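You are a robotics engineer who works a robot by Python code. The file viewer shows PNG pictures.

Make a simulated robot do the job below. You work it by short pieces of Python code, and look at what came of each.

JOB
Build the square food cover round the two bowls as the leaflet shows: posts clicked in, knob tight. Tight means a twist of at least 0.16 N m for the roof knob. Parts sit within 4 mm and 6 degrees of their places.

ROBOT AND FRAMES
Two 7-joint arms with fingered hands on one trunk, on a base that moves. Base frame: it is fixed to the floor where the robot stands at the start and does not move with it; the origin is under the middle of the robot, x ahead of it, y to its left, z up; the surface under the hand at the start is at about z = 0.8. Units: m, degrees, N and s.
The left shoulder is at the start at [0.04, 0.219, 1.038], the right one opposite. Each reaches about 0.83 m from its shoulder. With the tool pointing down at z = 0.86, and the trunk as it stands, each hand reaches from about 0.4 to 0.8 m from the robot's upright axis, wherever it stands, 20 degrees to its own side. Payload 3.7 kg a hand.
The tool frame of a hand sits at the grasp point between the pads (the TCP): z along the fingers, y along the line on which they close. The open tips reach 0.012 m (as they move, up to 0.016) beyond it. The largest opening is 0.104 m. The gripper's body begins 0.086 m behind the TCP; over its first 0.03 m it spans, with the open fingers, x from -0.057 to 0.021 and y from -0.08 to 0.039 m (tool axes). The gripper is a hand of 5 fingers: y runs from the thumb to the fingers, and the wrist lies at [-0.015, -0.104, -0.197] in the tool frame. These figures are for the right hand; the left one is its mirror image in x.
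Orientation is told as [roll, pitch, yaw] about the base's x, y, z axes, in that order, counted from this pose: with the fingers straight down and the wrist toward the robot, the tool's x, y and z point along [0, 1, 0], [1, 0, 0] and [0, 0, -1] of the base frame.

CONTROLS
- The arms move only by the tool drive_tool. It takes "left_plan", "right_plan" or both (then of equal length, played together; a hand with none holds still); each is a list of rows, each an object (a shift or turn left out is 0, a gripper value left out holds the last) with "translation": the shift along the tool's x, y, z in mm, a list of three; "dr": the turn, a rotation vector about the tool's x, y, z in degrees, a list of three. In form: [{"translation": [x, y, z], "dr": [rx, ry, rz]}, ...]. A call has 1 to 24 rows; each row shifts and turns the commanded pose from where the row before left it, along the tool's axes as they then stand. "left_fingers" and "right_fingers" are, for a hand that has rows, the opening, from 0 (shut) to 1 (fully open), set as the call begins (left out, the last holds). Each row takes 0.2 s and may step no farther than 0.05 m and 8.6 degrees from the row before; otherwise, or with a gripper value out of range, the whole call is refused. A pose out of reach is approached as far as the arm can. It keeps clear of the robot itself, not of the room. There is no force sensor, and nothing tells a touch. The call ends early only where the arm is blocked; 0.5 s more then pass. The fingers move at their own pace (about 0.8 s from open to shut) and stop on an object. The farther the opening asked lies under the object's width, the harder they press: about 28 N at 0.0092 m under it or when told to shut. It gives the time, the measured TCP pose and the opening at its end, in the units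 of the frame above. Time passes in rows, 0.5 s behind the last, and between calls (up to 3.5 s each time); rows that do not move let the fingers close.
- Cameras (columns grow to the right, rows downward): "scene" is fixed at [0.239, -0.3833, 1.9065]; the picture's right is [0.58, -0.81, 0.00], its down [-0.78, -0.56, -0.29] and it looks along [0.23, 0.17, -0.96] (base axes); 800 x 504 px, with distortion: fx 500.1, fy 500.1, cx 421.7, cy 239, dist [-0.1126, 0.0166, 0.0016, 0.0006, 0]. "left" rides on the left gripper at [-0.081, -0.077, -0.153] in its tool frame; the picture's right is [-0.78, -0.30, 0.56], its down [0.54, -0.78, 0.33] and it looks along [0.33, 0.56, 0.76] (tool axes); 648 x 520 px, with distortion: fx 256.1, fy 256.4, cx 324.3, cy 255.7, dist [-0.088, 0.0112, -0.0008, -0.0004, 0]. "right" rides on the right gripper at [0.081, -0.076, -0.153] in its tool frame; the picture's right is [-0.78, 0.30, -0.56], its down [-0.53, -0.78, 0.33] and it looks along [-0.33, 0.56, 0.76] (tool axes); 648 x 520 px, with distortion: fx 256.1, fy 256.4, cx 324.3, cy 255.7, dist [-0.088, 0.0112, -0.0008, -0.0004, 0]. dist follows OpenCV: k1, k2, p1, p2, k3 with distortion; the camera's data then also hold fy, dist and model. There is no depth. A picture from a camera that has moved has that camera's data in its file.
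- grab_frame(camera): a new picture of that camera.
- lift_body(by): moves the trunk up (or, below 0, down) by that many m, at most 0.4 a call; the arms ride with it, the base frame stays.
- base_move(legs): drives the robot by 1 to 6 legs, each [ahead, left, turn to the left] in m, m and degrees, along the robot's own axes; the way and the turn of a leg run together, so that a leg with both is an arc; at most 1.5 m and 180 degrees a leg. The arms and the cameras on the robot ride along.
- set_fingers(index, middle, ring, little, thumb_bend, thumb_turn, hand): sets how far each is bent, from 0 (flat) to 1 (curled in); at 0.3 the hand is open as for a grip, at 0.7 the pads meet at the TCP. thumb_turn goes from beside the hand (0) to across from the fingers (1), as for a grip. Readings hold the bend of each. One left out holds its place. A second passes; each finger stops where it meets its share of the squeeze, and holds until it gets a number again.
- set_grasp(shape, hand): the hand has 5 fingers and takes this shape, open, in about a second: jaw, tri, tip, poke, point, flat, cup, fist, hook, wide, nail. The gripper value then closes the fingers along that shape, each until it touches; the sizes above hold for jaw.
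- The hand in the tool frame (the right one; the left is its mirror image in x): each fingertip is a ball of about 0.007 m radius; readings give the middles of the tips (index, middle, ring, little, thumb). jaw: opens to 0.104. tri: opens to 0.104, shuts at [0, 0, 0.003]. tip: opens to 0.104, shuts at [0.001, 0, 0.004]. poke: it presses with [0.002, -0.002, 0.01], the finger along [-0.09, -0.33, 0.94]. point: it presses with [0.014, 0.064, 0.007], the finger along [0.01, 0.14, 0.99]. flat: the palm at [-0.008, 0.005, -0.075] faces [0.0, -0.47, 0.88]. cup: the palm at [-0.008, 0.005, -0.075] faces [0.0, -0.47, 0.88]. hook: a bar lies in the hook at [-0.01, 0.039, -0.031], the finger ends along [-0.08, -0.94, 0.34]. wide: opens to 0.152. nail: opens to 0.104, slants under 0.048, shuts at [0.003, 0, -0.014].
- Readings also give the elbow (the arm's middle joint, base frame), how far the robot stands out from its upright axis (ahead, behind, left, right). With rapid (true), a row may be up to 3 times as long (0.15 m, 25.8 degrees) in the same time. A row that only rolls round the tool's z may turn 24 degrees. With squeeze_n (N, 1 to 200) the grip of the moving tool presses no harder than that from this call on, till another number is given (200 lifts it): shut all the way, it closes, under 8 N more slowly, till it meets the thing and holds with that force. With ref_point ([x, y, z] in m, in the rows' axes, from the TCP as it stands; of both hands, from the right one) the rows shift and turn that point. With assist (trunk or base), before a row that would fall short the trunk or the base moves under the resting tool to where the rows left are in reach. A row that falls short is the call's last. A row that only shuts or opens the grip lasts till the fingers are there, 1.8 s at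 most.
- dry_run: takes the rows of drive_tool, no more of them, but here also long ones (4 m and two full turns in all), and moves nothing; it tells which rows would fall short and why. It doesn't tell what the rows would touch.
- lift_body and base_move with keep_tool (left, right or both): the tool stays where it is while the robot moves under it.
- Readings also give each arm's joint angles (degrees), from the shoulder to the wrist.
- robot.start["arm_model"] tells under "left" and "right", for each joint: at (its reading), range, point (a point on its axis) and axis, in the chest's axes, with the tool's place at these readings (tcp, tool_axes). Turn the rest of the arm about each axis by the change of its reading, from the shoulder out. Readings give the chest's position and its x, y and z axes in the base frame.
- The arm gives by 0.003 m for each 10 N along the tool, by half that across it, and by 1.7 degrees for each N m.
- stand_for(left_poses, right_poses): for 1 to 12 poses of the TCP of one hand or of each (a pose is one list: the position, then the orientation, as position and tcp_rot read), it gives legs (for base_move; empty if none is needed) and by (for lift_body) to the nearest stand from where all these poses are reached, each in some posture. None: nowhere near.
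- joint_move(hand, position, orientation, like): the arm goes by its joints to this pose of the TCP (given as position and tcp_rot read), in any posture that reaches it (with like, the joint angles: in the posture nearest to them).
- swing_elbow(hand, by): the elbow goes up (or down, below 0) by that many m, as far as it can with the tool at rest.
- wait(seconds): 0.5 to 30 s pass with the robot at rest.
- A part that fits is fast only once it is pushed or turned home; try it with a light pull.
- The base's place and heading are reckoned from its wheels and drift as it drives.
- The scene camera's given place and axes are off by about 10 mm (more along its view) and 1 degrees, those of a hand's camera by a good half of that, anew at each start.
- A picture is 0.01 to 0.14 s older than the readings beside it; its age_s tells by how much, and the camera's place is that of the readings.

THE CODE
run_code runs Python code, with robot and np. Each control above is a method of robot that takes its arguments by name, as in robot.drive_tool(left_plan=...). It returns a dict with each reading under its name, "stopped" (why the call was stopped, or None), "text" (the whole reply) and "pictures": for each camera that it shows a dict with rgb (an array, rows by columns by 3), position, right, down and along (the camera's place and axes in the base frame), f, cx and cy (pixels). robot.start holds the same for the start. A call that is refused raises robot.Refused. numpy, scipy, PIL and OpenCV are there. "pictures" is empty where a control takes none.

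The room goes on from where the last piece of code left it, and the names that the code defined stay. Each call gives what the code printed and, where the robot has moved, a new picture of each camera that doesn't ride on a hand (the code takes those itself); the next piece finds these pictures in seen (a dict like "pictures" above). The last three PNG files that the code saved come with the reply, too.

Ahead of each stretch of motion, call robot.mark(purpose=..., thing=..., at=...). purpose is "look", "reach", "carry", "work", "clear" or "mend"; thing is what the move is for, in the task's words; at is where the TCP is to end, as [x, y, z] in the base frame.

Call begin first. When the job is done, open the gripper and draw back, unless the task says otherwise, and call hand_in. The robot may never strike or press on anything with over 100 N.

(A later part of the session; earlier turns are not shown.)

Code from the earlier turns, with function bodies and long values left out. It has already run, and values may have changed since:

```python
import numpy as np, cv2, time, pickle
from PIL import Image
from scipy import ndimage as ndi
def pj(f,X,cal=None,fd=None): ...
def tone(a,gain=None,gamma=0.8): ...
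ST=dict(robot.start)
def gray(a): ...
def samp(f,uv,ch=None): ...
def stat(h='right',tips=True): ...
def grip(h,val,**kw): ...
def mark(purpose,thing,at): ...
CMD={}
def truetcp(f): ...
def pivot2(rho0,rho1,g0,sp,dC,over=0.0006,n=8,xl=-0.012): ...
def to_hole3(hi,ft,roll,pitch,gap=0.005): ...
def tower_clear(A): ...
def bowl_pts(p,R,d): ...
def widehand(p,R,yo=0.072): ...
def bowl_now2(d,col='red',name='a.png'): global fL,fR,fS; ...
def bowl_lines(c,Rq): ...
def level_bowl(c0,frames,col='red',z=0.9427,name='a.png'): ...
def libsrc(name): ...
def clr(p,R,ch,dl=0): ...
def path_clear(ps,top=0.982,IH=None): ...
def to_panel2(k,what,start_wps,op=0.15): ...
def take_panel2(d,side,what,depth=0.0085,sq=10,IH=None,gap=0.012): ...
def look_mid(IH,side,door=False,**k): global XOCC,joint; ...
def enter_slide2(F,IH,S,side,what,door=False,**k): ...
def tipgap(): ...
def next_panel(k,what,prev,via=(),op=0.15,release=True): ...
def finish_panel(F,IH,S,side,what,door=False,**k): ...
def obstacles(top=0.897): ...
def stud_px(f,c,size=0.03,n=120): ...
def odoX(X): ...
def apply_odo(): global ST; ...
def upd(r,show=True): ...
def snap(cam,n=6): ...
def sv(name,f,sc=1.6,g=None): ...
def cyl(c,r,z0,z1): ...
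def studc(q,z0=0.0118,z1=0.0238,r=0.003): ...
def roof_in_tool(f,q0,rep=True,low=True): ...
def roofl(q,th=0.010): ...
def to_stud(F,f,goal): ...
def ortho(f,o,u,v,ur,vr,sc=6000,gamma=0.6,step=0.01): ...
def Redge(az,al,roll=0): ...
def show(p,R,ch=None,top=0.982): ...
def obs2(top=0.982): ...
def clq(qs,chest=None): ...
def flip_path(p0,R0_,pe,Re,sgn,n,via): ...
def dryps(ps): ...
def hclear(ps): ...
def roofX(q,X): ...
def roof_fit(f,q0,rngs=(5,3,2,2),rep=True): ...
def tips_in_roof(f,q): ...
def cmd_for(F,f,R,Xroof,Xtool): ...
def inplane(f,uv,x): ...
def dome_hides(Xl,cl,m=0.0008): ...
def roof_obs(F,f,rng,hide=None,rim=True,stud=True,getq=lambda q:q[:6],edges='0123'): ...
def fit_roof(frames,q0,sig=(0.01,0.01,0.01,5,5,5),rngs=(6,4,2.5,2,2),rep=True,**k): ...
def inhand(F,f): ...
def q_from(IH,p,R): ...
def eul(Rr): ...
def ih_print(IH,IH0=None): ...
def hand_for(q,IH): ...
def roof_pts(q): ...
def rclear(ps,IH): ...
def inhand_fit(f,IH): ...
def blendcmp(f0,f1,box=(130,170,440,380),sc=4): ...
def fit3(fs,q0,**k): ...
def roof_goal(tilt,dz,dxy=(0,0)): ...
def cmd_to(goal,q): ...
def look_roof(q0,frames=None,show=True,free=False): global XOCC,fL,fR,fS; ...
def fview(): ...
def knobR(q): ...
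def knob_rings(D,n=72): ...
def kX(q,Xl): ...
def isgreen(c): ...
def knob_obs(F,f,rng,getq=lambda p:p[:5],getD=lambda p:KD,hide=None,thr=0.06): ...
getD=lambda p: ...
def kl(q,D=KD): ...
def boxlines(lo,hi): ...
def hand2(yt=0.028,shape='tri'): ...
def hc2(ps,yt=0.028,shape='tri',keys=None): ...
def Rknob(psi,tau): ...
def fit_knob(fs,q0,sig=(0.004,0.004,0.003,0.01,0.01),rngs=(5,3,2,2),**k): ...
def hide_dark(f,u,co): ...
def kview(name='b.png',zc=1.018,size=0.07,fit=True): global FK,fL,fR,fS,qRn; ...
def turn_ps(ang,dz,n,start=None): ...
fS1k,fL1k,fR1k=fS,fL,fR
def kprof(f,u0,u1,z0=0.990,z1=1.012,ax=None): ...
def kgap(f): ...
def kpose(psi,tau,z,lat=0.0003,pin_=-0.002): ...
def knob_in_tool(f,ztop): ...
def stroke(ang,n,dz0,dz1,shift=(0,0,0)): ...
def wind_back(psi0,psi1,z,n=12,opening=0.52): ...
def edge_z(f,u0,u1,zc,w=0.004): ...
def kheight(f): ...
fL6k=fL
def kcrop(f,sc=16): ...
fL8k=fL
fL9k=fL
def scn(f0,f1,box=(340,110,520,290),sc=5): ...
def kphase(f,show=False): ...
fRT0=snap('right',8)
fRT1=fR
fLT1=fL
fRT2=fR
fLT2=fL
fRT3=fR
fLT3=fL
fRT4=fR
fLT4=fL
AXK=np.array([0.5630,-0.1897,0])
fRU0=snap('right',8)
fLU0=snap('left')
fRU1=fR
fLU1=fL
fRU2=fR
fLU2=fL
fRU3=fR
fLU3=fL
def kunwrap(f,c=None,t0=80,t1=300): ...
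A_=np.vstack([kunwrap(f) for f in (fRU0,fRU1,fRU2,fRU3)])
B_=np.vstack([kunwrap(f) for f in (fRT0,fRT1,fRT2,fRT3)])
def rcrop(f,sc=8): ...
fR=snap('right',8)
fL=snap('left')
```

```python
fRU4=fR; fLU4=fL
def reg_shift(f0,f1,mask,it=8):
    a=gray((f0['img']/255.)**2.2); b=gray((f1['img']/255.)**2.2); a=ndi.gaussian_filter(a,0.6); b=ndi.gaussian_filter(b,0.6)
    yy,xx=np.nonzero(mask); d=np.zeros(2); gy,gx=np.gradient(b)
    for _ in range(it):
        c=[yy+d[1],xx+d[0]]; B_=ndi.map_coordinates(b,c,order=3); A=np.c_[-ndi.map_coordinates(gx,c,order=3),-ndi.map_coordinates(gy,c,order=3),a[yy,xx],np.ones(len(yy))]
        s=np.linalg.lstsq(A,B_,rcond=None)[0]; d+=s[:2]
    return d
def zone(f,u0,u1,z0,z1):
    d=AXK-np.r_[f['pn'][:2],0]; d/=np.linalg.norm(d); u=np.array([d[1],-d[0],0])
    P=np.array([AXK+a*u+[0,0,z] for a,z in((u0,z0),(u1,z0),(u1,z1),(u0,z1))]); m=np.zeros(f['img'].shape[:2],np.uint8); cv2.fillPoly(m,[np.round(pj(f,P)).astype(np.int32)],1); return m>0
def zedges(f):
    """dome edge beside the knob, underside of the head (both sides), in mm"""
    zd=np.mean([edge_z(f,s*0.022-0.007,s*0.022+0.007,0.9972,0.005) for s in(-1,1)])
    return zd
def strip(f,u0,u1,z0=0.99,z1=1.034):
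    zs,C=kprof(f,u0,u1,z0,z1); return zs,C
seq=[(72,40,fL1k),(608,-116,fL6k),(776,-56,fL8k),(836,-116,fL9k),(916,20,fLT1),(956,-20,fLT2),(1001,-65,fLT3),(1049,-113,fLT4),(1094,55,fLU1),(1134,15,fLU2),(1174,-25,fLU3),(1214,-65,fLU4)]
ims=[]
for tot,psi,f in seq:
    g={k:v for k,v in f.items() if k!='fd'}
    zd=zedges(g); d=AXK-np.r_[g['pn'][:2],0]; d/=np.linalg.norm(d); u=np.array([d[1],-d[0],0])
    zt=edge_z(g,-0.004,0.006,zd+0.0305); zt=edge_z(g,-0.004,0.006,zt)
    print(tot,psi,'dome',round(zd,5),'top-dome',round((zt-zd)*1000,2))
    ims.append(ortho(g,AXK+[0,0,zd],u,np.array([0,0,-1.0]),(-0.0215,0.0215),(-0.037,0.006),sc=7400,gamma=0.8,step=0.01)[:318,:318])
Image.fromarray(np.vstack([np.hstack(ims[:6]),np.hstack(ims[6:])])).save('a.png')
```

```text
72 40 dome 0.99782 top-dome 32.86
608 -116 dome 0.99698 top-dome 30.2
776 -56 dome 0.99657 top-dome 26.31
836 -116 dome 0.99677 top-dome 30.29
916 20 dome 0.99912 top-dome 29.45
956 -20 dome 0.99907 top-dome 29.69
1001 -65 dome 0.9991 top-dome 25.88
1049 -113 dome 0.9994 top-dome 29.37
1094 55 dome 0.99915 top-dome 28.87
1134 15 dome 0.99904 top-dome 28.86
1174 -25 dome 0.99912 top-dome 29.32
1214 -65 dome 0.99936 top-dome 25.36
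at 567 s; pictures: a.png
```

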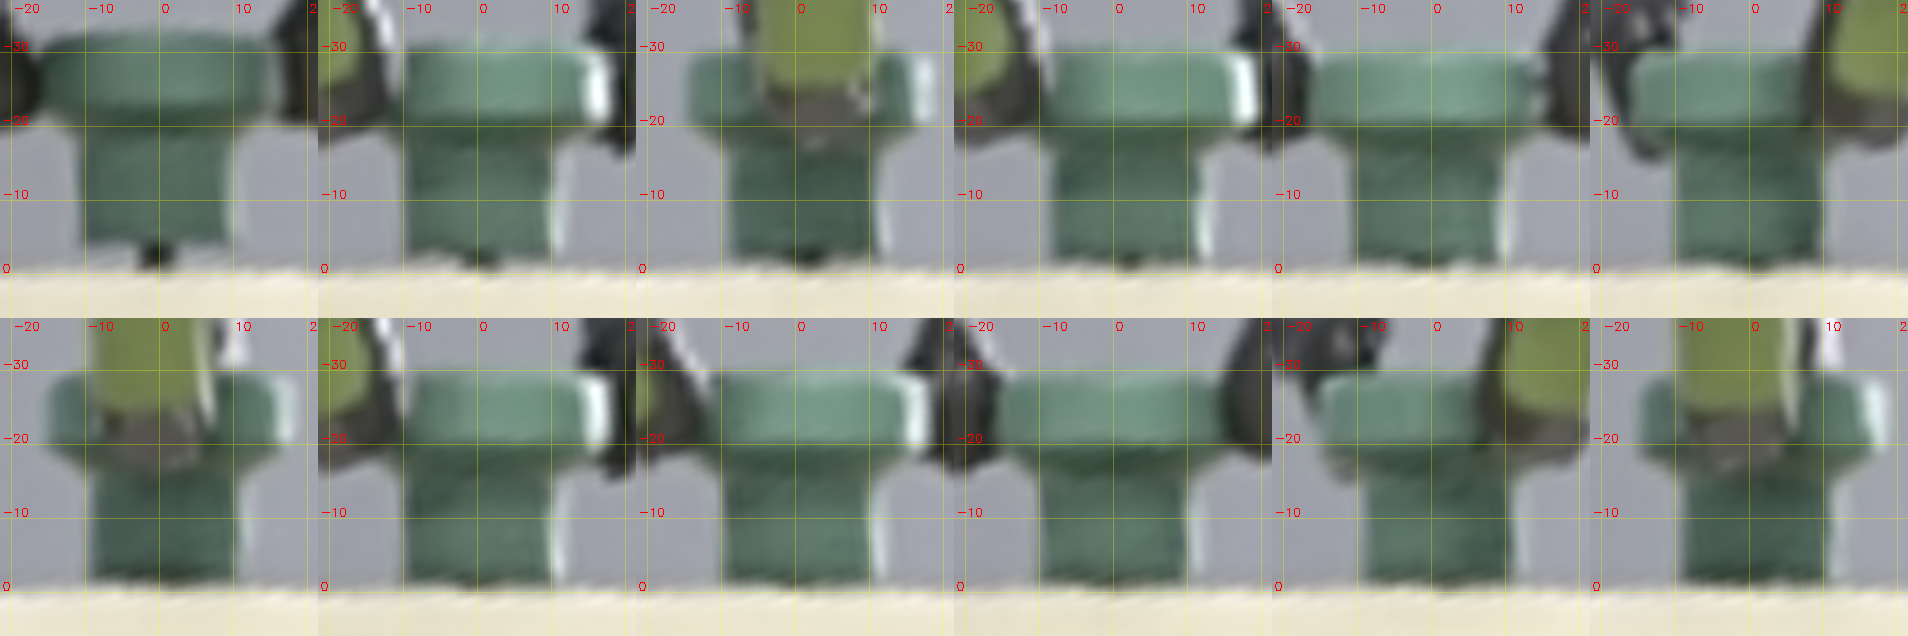

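```python
r=stroke(-48,6,0.0,0.0,shift=(0.0004,0,0))
fR=snap('right',8); fL=snap('left'); print(kphase(fR))
Image.fromarray(np.hstack([blendcmp(fRT4,fR,box=(240,240,400,380),sc=6),blendcmp(fLT4,fL,box=(290,10,530,220),sc=4)])).save('a.png')
Image.fromarray(np.hstack([rcrop(f) for f in (fRU4,fR,fRT4)])).save('b.png')
Image.fromarray(np.hstack([kcrop(f) for f in (fLT4,fL)])).save('c.png')
```

```text
right t=568.2 [ 0.5613 -0.1892  1.0241] [0.2, -0.5, -113.1] err mm [-1.2  1.7  2. ] deg [-0.54  0.01 -0.1 ] gap 0.0275 elb [0.3453, -0.2488, 1.2821] q [102, 16, -116, 59, 94, -110, 150] chest [0.005500000000000005, 0.0389, 1.2233]
   bend [0.6, 1.0, 1.0, 1.0, 0.58, 1.0] tips [[-0.4, 19.0, 3.7], [-7.7, -2.3, -59.2], [-25.0, -4.9, -64.8], [-36.8, -6.0, -71.1], [0.9, -22.4, 3.4]]
(np.float64(23.5), np.float64(0.175), 67, 0.047, [-0.3, -1.0, -1.5])
at 568 s; pictures: scene, a.png, b.png, c.png
```

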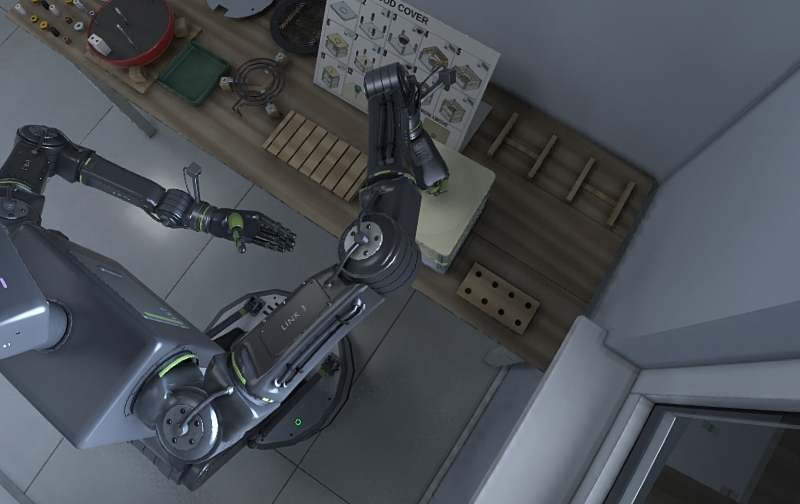

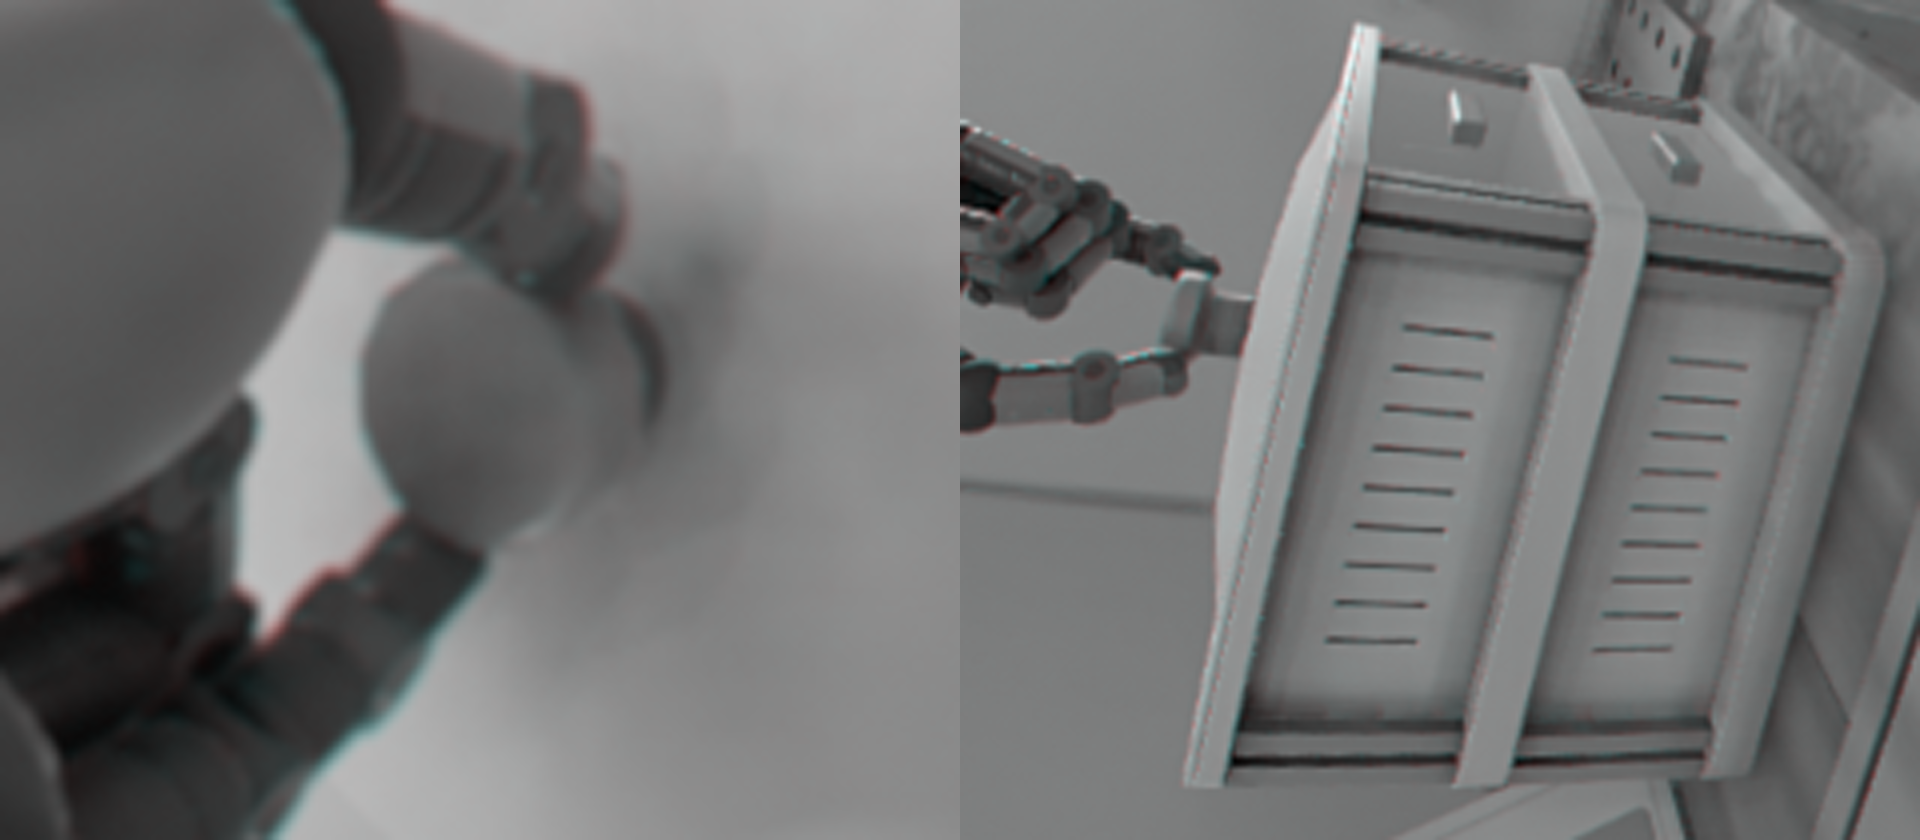

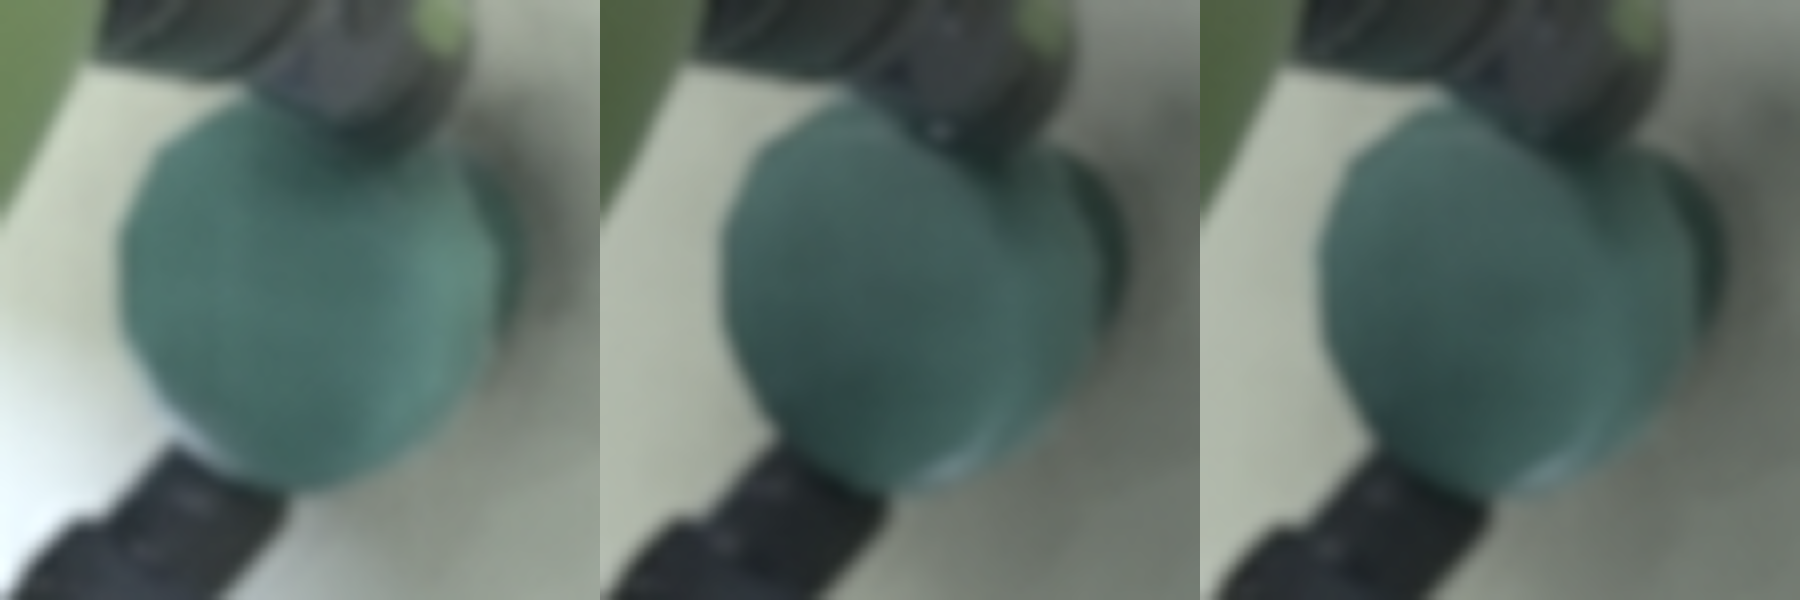

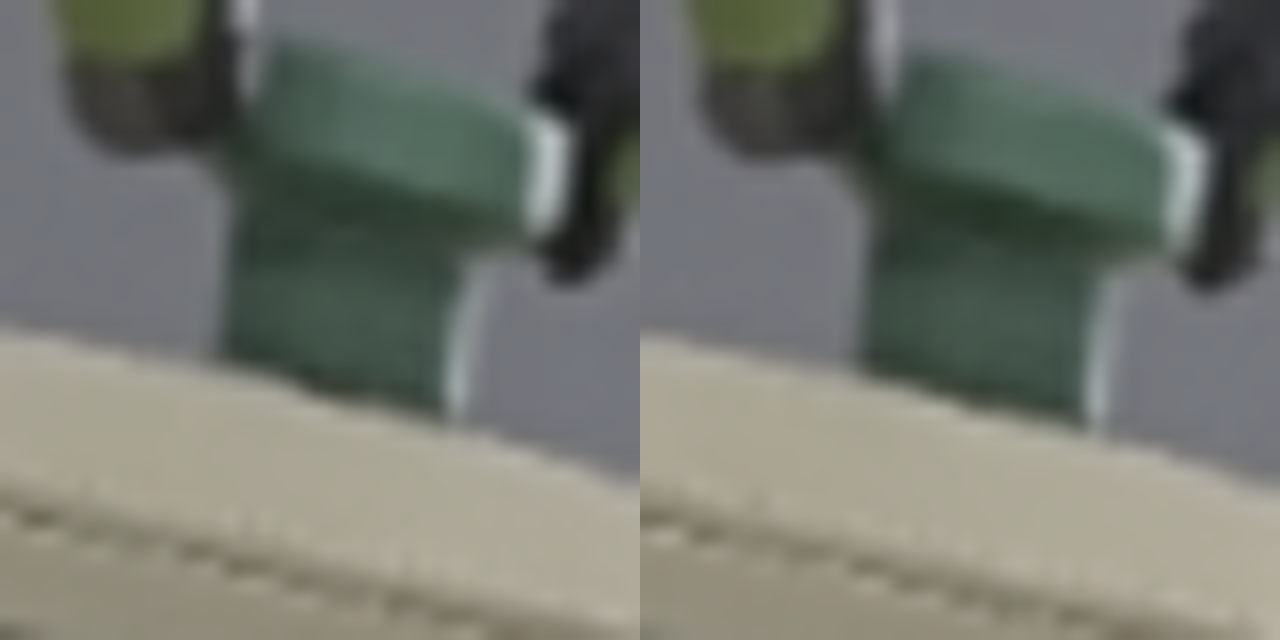

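```python
fRU5=fR; fLU5=fL
AXK=np.array([0.5630,-0.1896,0])
r=wind_back(-113,100,1.0233,n=12,opening=0.50)
fR=snap('right'); F,l=knob_in_tool(fR,ST['right_position'][2]+0.0015); print(kphase(fR))
if abs(l[0])<0.002 and abs(l[1]+0.0015)<0.0016:
    mark('work','knob',kpose(0,0,1.0217)[0])
    grip('right',0.0,squeeze_n=12); stat('right')
    fRV0=snap('right',8); fLV0=snap('left'); print(kphase(fRV0))
    r=stroke(-45,6,-0.0014,-0.0001,shift=(-0.0002,0.0002,0))
    fR=snap('right',8); fL=snap('left'); print(kphase(fR))
    Image.fromarray(np.hstack([blendcmp(fRU1,fR,box=(240,240,400,380),sc=6),blendcmp(fLU1,fL,box=(290,10,530,220),sc=4)])).save('a.png')
    Image.fromarray(np.hstack([rcrop(f) for f in (fRV0,fR,fRU1)])).save('b.png')
```

```text
22.0642
right t=572.3 [ 0.5615 -0.1878  1.0266] [-0.1, 0.1, 100.3] err mm [-1.8  0.1  3.3] deg [-0.08 -0.12  0.3 ] gap 0.0523 elb [0.3055, -0.3577, 1.2195] q [88, 38, -86, 56, 124, -86, -83] chest [0.005500000000000005, 0.0391, 1.2247]
   bend [0.5, 0.93, 0.95, 0.96, 0.5, 1.0] tips [[0.0, 32.7, 4.2], [-9.2, -4.3, -48.5], [-24.7, -6.8, -55.8], [-36.7, -8.0, -62.8], [-0.2, -33.9, 3.5]]
knob top [ 0.5608 -0.1909  1.0281] in tool mm [ 1.3 -2.9 -1.5]
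   rh n37 0.36±0.47 | rs n17 0.43±0.41
(np.float64(27.6), np.float64(0.207), 103, 0.149, [1.3, -2.9, -1.5])
right t=574.2 [ 0.5617 -0.1883  1.0267] [-0.1, 0.2, 100.1] err mm [-1.6 -0.4  3.4] deg [-0.18 -0.13  0.1 ] gap 0.0273 elb [0.3055, -0.3577, 1.2195] q [88, 38, -86, 56, 124, -86, -83] chest [0.00520000000000001, 0.0387, 1.2247]
   bend [0.61, 0.97, 0.99, 1.0, 0.58, 1.0] tips [[0.7, 19.3, 4.1], [-9.0, -3.8, -54.1], [-25.5, -7.0, -61.4], [-35.7, -8.0, -66.7], [0.2, -23.0, 3.5]]
(np.float64(26.5), np.float64(0.166), 65, 0.08, [1.1, -1.9, -1.5])
right t=575.9 [ 0.5619 -0.1869  1.0261] [-0.1, -0.1, 54.9] err mm [-2.3  1.5  4.3] deg [ 0.02 -0.14 -0.1 ] gap 0.0278 elb [0.2538, -0.4188, 1.2321] q [91, 52, -92, 84, 107, -55, -28] chest [0.0050000000000000044, 0.0392, 1.2267]
   bend [0.61, 1.0, 1.0, 1.0, 0.58, 1.0] tips [[0.9, 17.9, 3.8], [-9.3, -3.1, -57.8], [-24.5, -3.4, -66.0], [-36.9, -5.2, -71.7], [-0.5, -23.5, 2.9]]
(np.float64(17.9), np.float64(0.294), 59, 0.08, [-0.7, -3.7, -1.5])
at 576 s; pictures: scene, a.png, b.png
```

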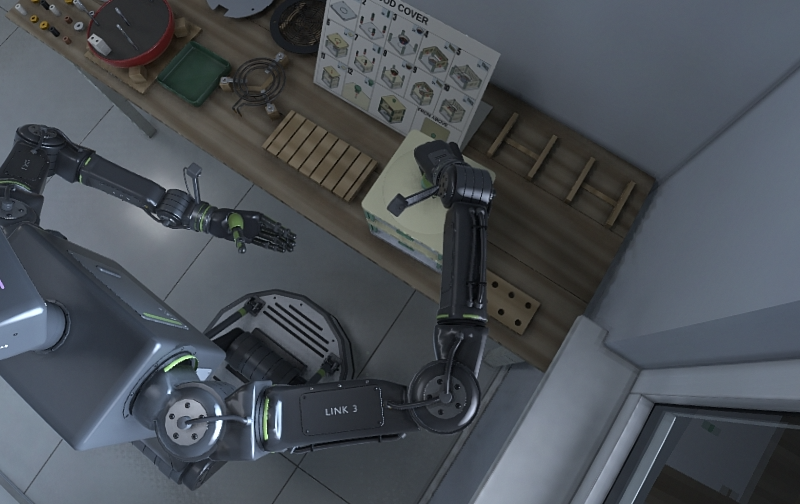

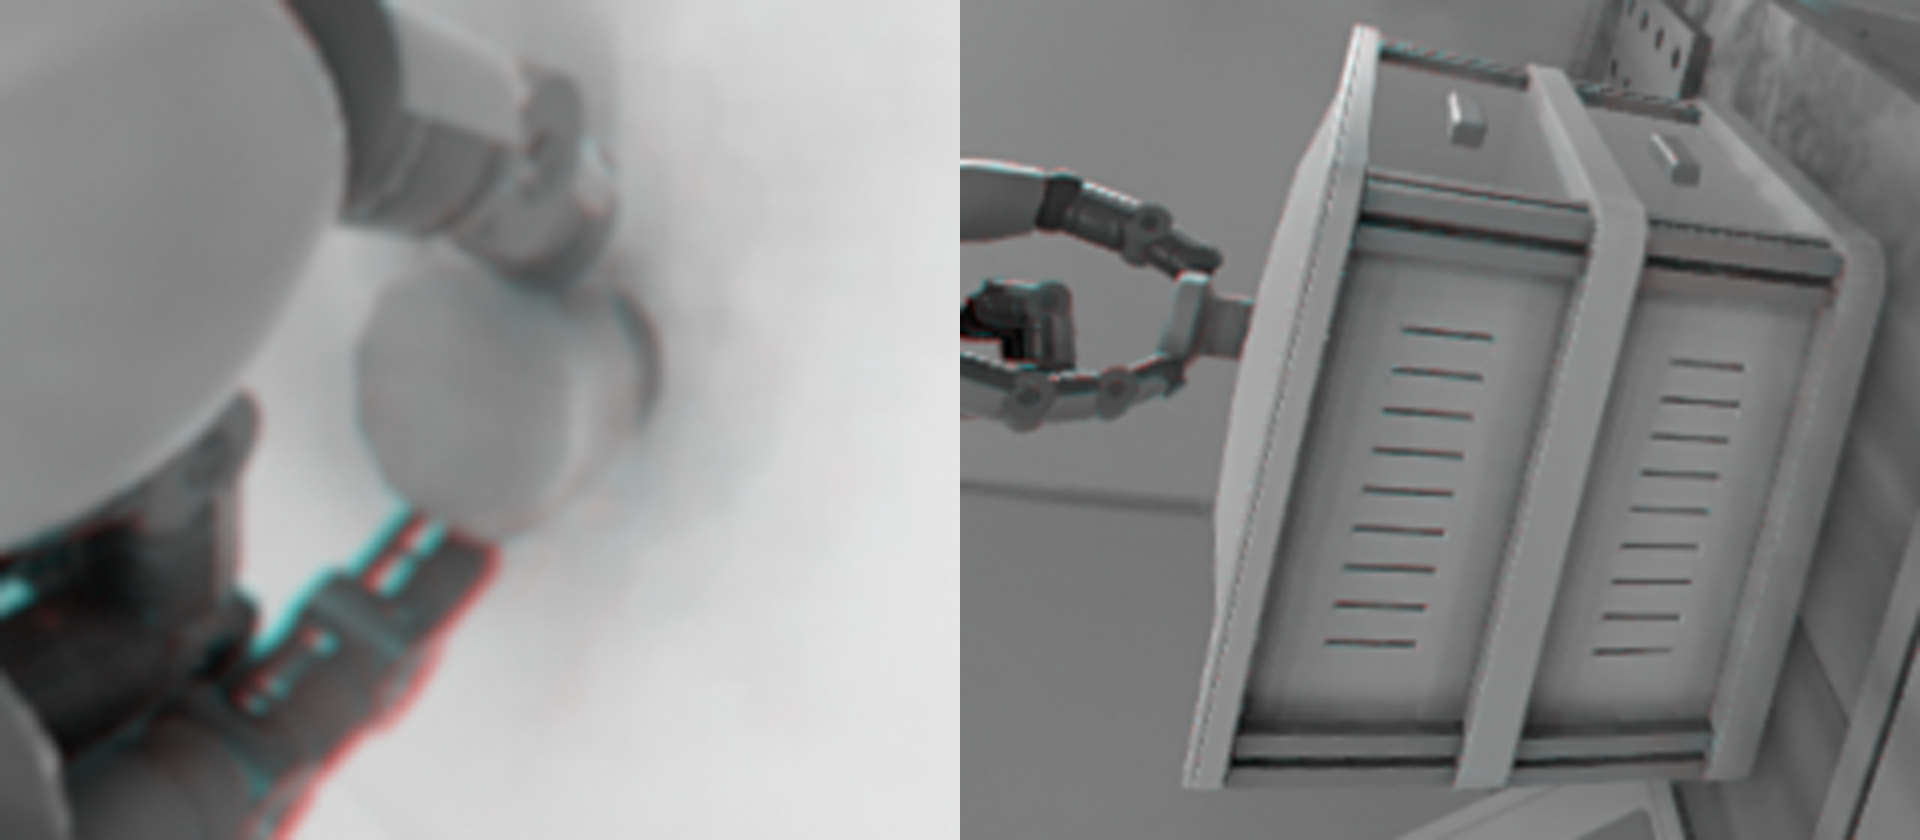

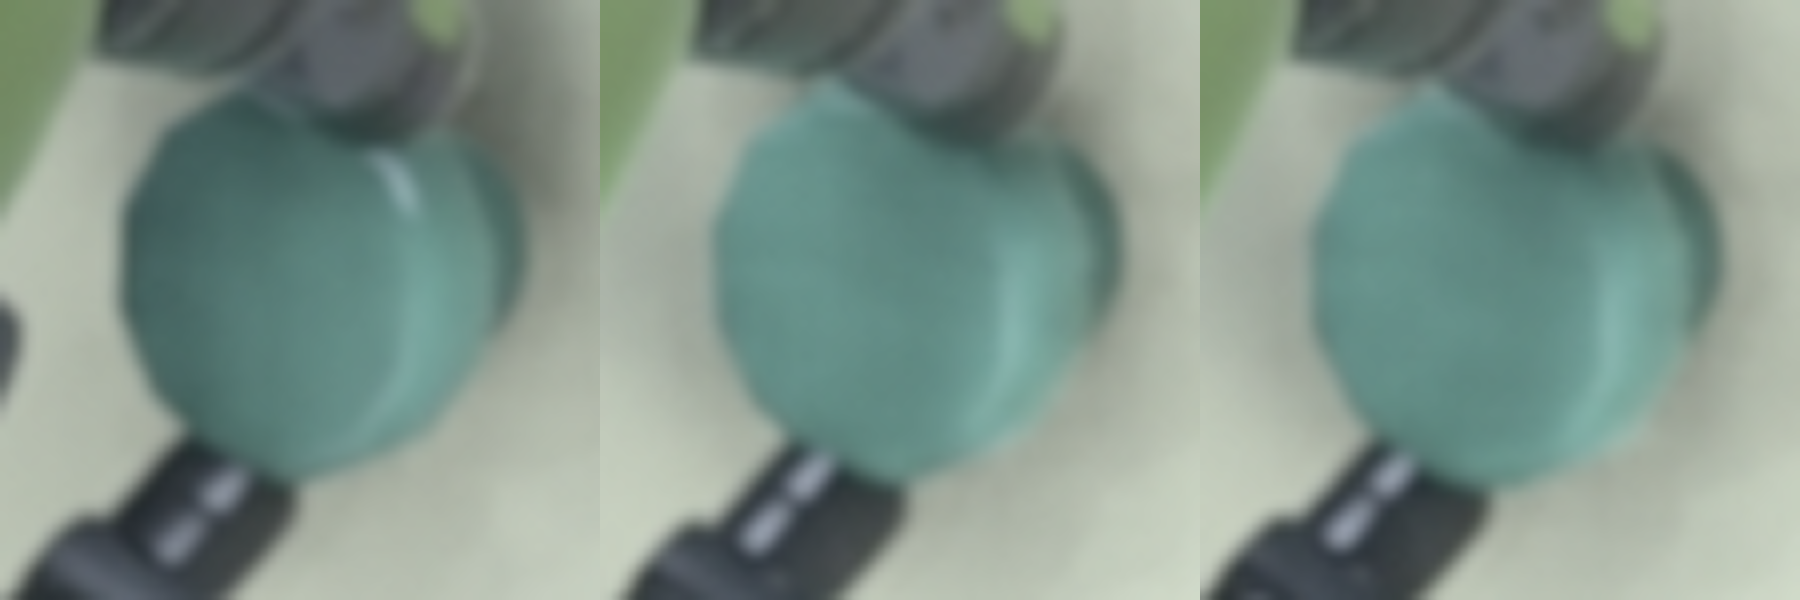

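```python
fRV1=fR; fLV1=fL
r=stroke(-10,3,0.0,0.0)
fR=snap('right',8); fL=snap('left'); print(kphase(fR))
Image.fromarray(np.hstack([blendcmp(fRV1,fR,box=(240,240,400,380),sc=6),blendcmp(fLV1,fL,box=(290,10,530,220),sc=4)])).save('a.png')
Image.fromarray(np.hstack([rcrop(f) for f in (fRU1,fRV1,fR)])).save('b.png')
```

```text
right t=576.9 [ 0.5626 -0.1884  1.0259] [0.0, -0.4, 45.1] err mm [-1.8  0.3  4.1] deg [ 0.28 -0.28  0.1 ] gap 0.0278 elb [0.245, -0.426, 1.2397] q [94, 54, -96, 89, 100, -50, -13] chest [0.005700000000000011, 0.038, 1.2269]
   bend [0.61, 1.0, 1.0, 1.0, 0.58, 1.0] tips [[1.4, 18.4, 3.3], [-9.3, -3.1, -57.8], [-24.5, -3.4, -66.0], [-36.9, -5.2, -71.7], [1.8, -23.2, 2.8]]
(np.float64(22.7), np.float64(0.256), 58, 0.062, [0.2, -2.7, -1.5])
at 577 s; pictures: scene, a.png, b.png
```

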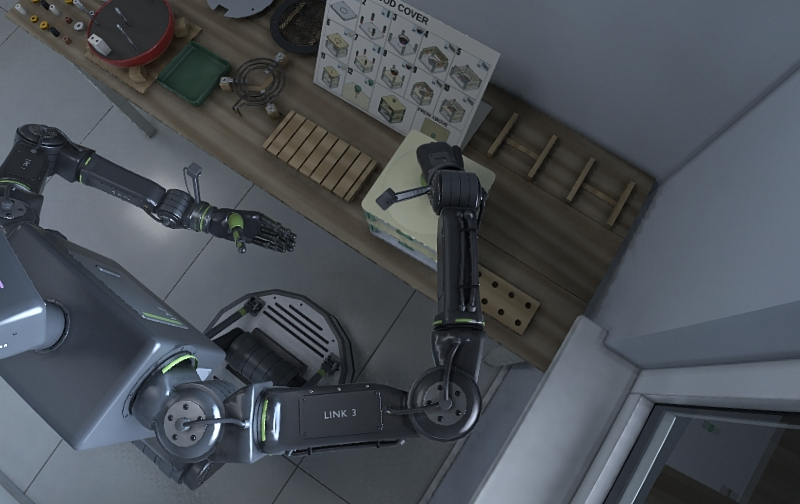

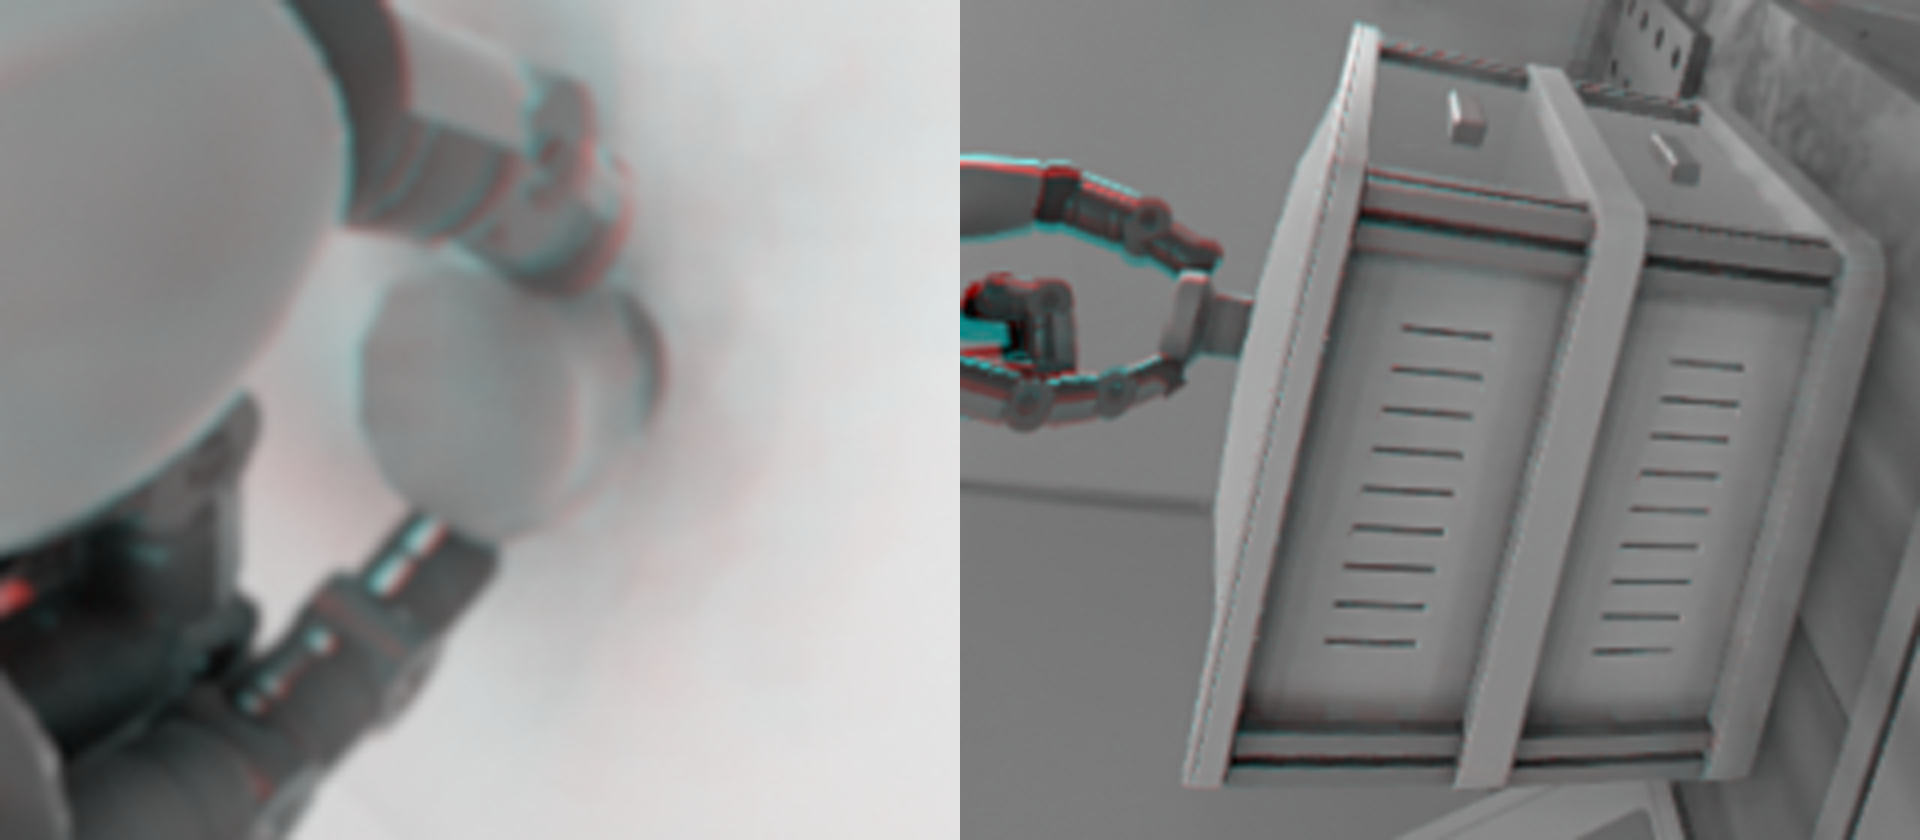

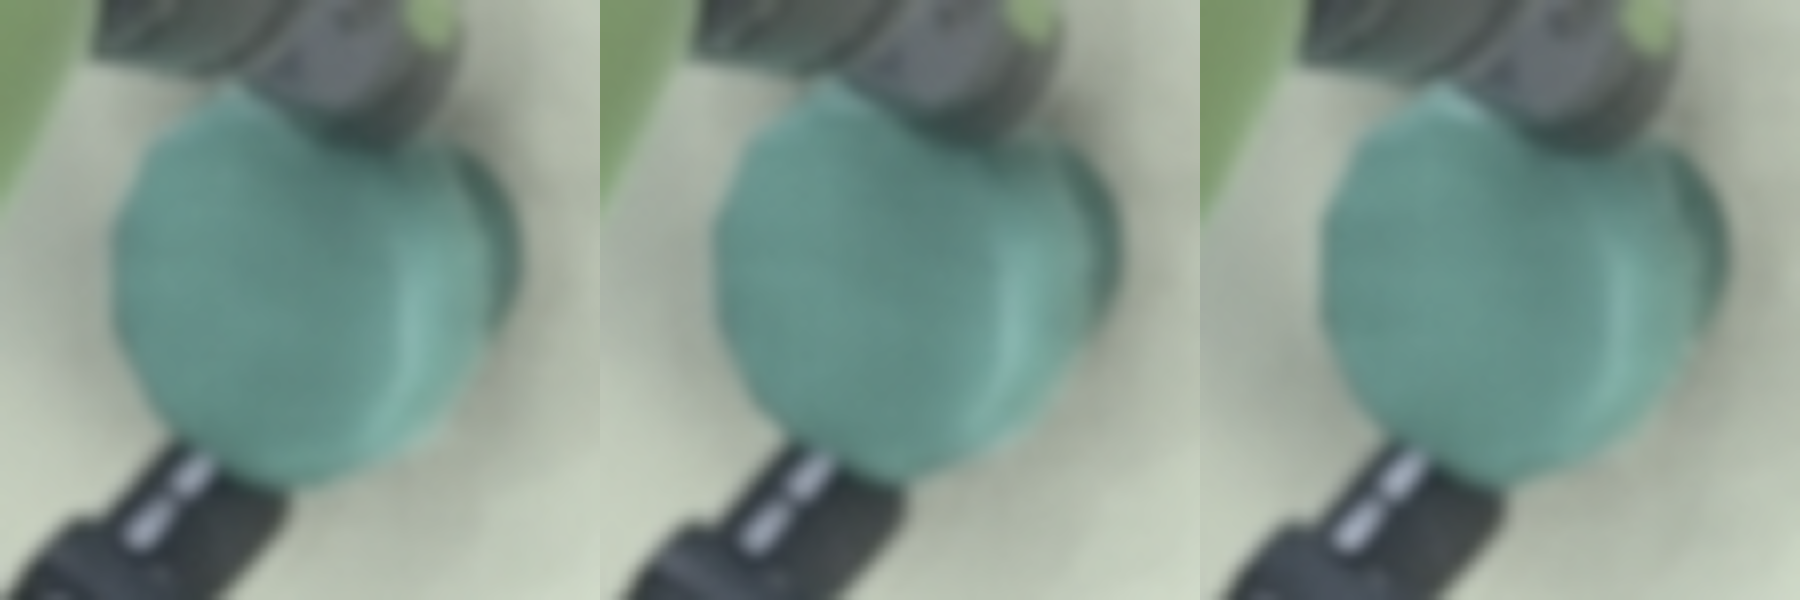

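```python
fRV2=fR; fLV2=fL
r=stroke(-25,5,0.0,0.0)
fR=snap('right',8); fL=snap('left'); print(kphase(fR))
Image.fromarray(np.hstack([blendcmp(fRV2,fR,box=(240,240,400,380),sc=6),blendcmp(fLV2,fL,box=(290,10,530,220),sc=4)])).save('a.png')
Image.fromarray(np.hstack([rcrop(f) for f in (fRV2,fR,fRU2)])).save('b.png')
```

```text
right t=578.3 [ 0.5638 -0.1891  1.0256] [0.1, -0.2, 20.4] err mm [-0.9  0.2  3.8] deg [ 0.16 -0.15  0.4 ] gap 0.0278 elb [0.2411, -0.4258, 1.2486] q [97, 55, -101, 99, 76, -51, 30] chest [0.005599999999999994, 0.0381, 1.2269]
   bend [0.61, 1.0, 1.0, 1.0, 0.59, 1.0] tips [[1.4, 18.4, 3.3], [-9.3, -3.1, -57.8], [-24.5, -3.4, -66.0], [-36.9, -5.2, -71.7], [1.8, -23.2, 2.8]]
(np.float64(19.6), np.float64(0.22), 56, 0.042, [0.2, -3.4, -1.5])
at 578 s; pictures: scene, a.png, b.png
```

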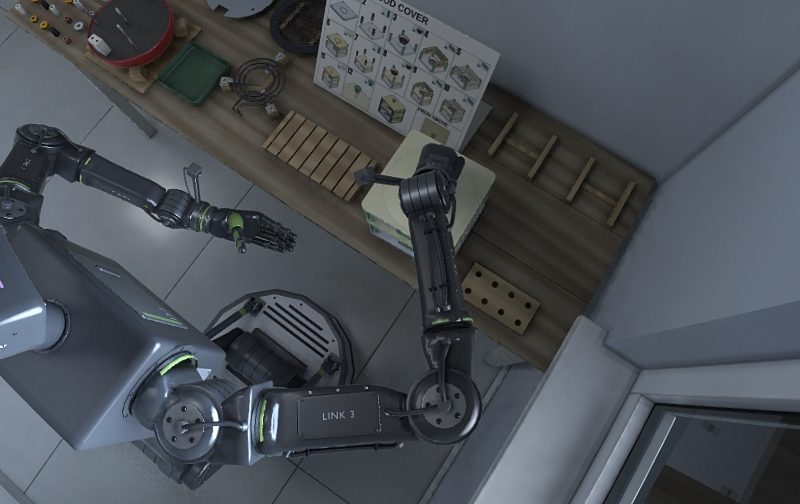

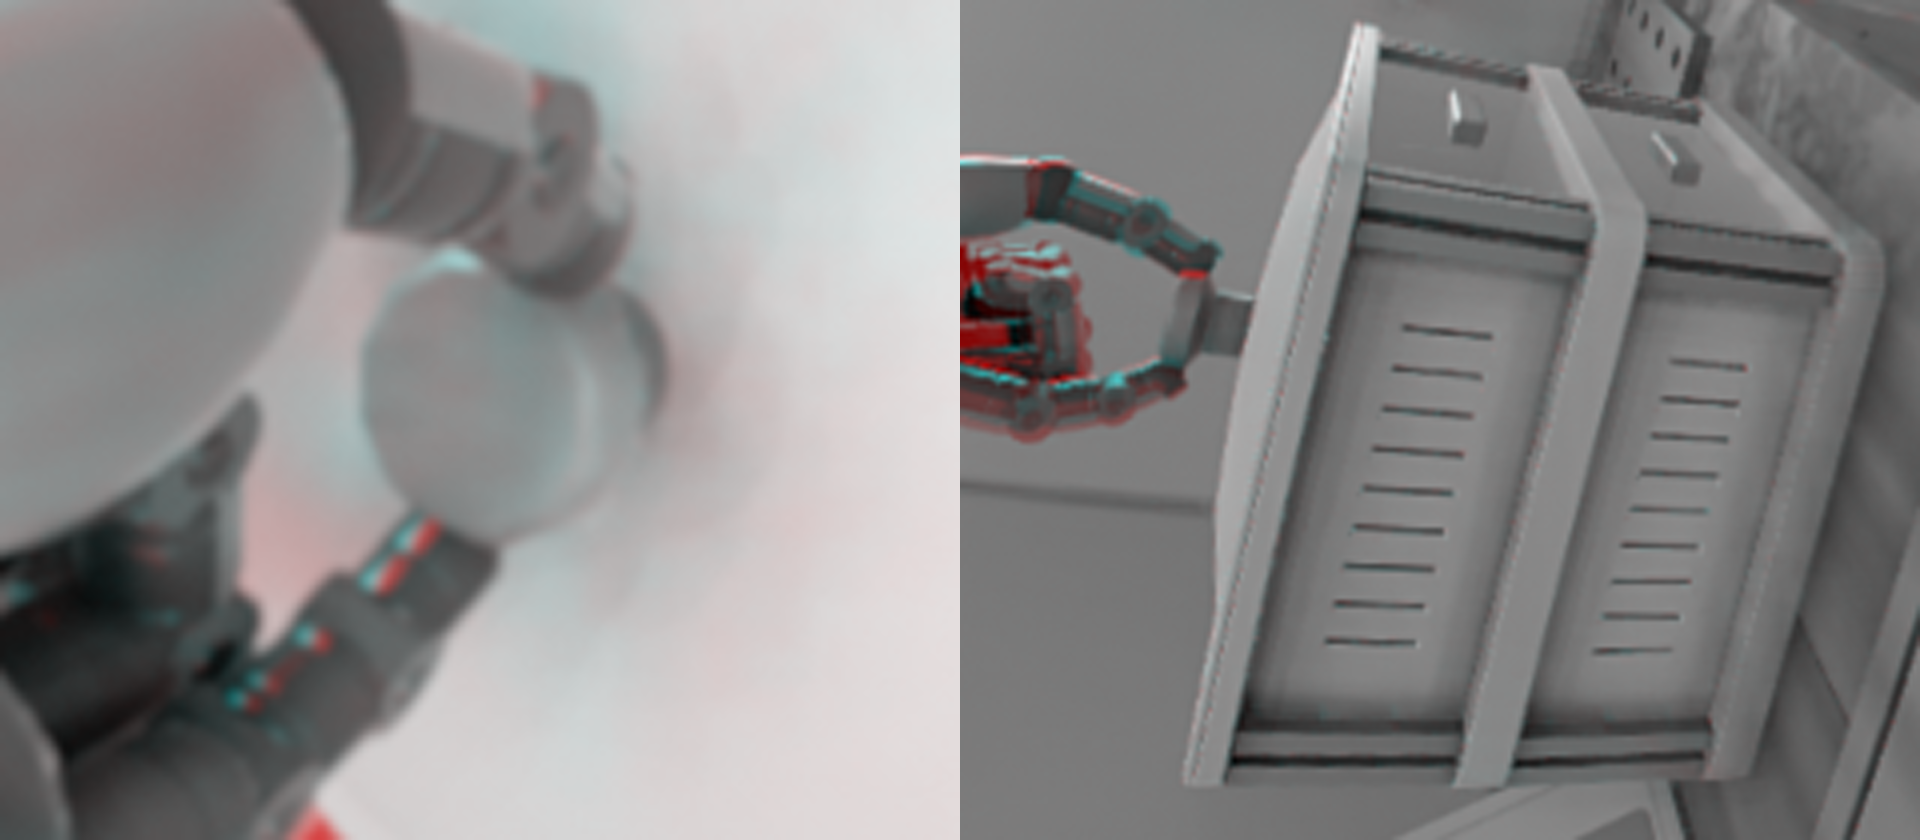

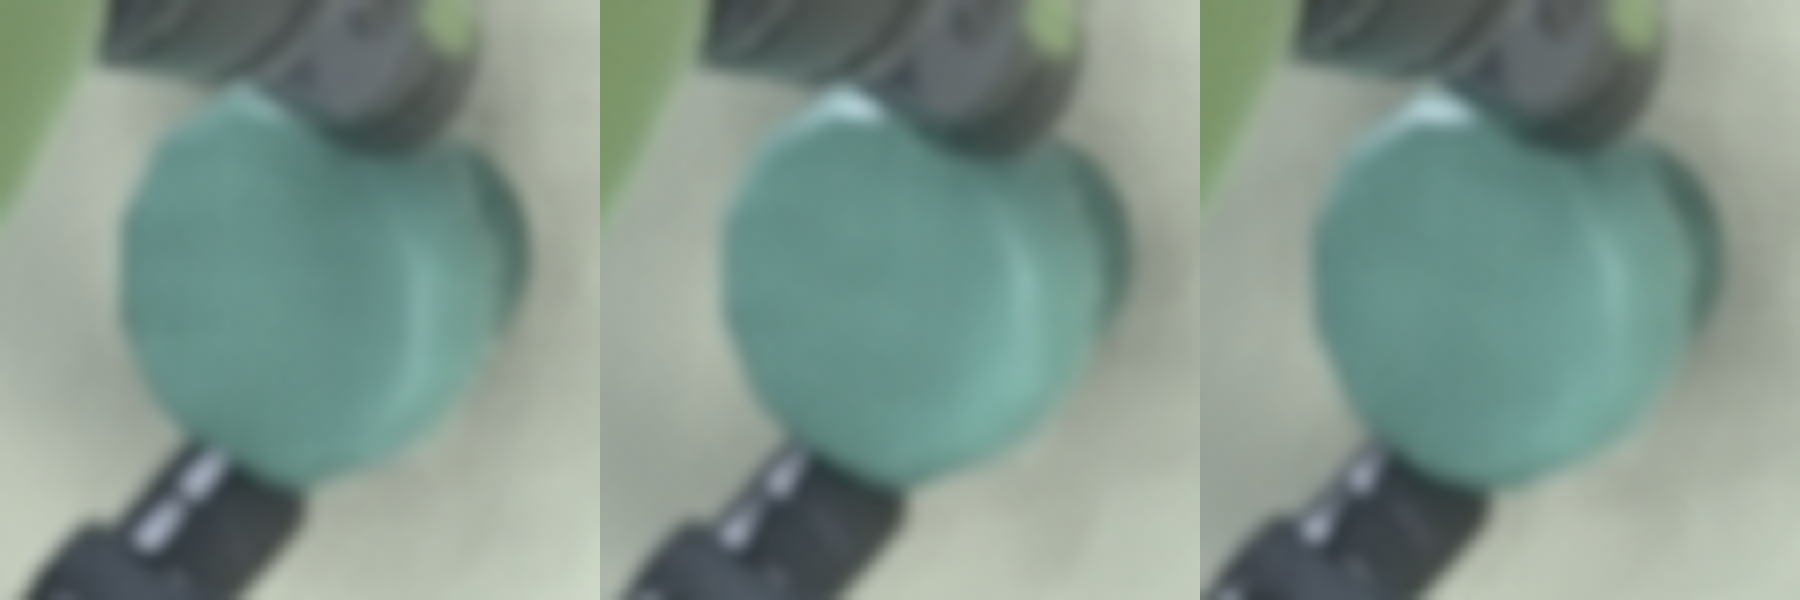

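```python
fRV3=fR; fLV3=fL
def flipxy(x,y,box=(240,240,400,380),sc=6):  # from the flipped 6x crop to picture pixels
    return np.array([box[2]-0.5-x/sc-0.0,box[3]-0.5-y/sc])
def edge_at(f,p,n,rng=4.0):
    p=flipxy(*p); n=-np.array(n,float)/np.linalg.norm(n); t=np.array([-n[1],n[0]]); s=np.arange(-rng,rng,0.05); res=[]
    C=samp(f,p+s[None,:,None]*n+np.linspace(-1.5,1.5,7)[:,None,None]*t).astype(float).mean(0); g=gray((C/255)**2.2)
    lo=g[:20].mean(); hi=g[-20:].mean(); return s[0]+np.clip((hi-g)/(hi-lo),0,1).sum()*0.05, n
EI=[((465,600),(0.8,0.6)),((440,635),(0.8,0.6)),((380,548),(-0.78,-0.62))]
ET=[((620,205),(1,0.05)),((583,110),(1,-0.15)),((490,52),(0.45,-0.9)),((385,232),(-0.15,1))]
f=fRU0; tp,tR=f['tp'],f['tR']
def jac(pt): 
    u0=pj(f,np.array([tp+tR@pt]))[0]; return np.array([pj(f,np.array([tp+tR@(pt+0.001*e)]))[0]-u0 for e in np.eye(3)]).T
JI=jac(np.array([0,0.024,-0.005])); JT=jac(np.array([0,-0.027,-0.005]))
def fing(fr):
    oi=[edge_at(fr,*e) for e in EI]; ot=[edge_at(fr,*e) for e in ET]
    return np.array([o[0] for o in oi]),np.array([o[1] for o in oi]),np.array([o[0] for o in ot]),np.array([o[1] for o in ot])
ref=fing(fRU0)
def twist(fr):
    a=fing(fr); st=np.linalg.lstsq(a[3]@JT[:,:2],a[2]-ref[2],rcond=None)[0]
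    A=a[1]@JI[:,:2]; xi=np.linalg.lstsq(A[:,:1],a[0]-ref[0]-A[:,1]*st[1],rcond=None)[0][0]
    return xi,st[0],st[1]
for nm_ in '4k 5k 6k 7k 8k 9k T0 T1 T2 T3 T4 U0 U1 U2 U3 U4 U5 V0 V1 V2 V3'.split():
    xi,xt,yt=twist(globals()['fR'+nm_]); print(nm_,'index x %.2f thumb x %.2f y %.2f  twist %.2f'%(xi,xt,yt,xi-xt))
```

```text
4k index x 0.31 thumb x 0.57 y 0.07  twist -0.25
5k index x 0.81 thumb x -0.73 y -0.08  twist 1.54
6k index x 0.39 thumb x 0.26 y -0.06  twist 0.13
7k index x 0.35 thumb x 0.49 y 0.13  twist -0.13
8k index x 0.55 thumb x 0.53 y 0.25  twist 0.02
9k index x 0.66 thumb x 0.74 y -0.08  twist -0.08
T0 index x 0.22 thumb x 0.10 y 0.47  twist 0.11
T1 index x 0.58 thumb x -0.04 y 0.47  twist 0.62
T2 index x 0.44 thumb x 0.13 y 0.52  twist 0.32
T3 index x 0.31 thumb x 0.32 y 0.59  twist -0.01
T4 index x 0.35 thumb x 0.43 y 0.57  twist -0.08
U0 index x -0.00 thumb x 0.00 y 0.00  twist -0.00
U1 index x -0.27 thumb x 0.03 y 0.68  twist -0.30
U2 index x 0.35 thumb x 0.15 y 0.08  twist 0.20
U3 index x 0.04 thumb x 0.39 y 0.31  twist -0.34
U4 index x -0.04 thumb x 0.62 y 0.27  twist -0.66
U5 index x -0.01 thumb x 0.81 y 0.24  twist -0.82
V0 index x 0.32 thumb x 0.23 y 0.25  twist 0.08
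V1 index x 0.95 thumb x -0.06 y 0.64  twist 1.01
V2 index x 0.90 thumb x 1.11 y 0.68  twist -0.21
V3 index x 1.31 thumb x 1.00 y 0.25  twist 0.31
at 578 s; pictures: none, as the robot has not moved
```

```python
ex=CMD['right'][1][:,0]
r=stroke(-45,6,0.0003,0.0,shift=0.0008*ex)
fR=snap('right',8); fL=snap('left'); print(kphase(fR),np.round(twist(fR),2))
Image.fromarray(np.hstack([blendcmp(fRU3,fR,box=(240,240,400,380),sc=6),blendcmp(fLU3,fL,box=(290,10,530,220),sc=4)])).save('a.png')
Image.fromarray(np.hstack([rcrop(f) for f in (fRV3,fR,fRU3)])).save('b.png')
```

```text
right t=579.9 [ 0.5638 -0.1899  1.0265] [0.1, -0.3, -24.7] err mm [-0.3 -0.1  4.4] deg [-0.04 -0.31  0.3 ] gap 0.0278 elb [0.2791, -0.3872, 1.2619] q [99, 45, -104, 102, 57, -78, 88] chest [0.004299999999999998, 0.038, 1.2281]
   bend [0.61, 1.0, 1.0, 1.0, 0.59, 1.0] tips [[1.4, 18.4, 3.3], [-9.3, -3.1, -57.8], [-24.5, -3.4, -66.0], [-36.9, -5.2, -71.7], [2.0, -23.3, 3.7]]
(np.float64(19.7), np.float64(0.349), 34, 0.047, [0.5, -3.6, -1.5]) [0.95 0.83 0.28]
at 580 s; pictures: scene, a.png, b.png
```

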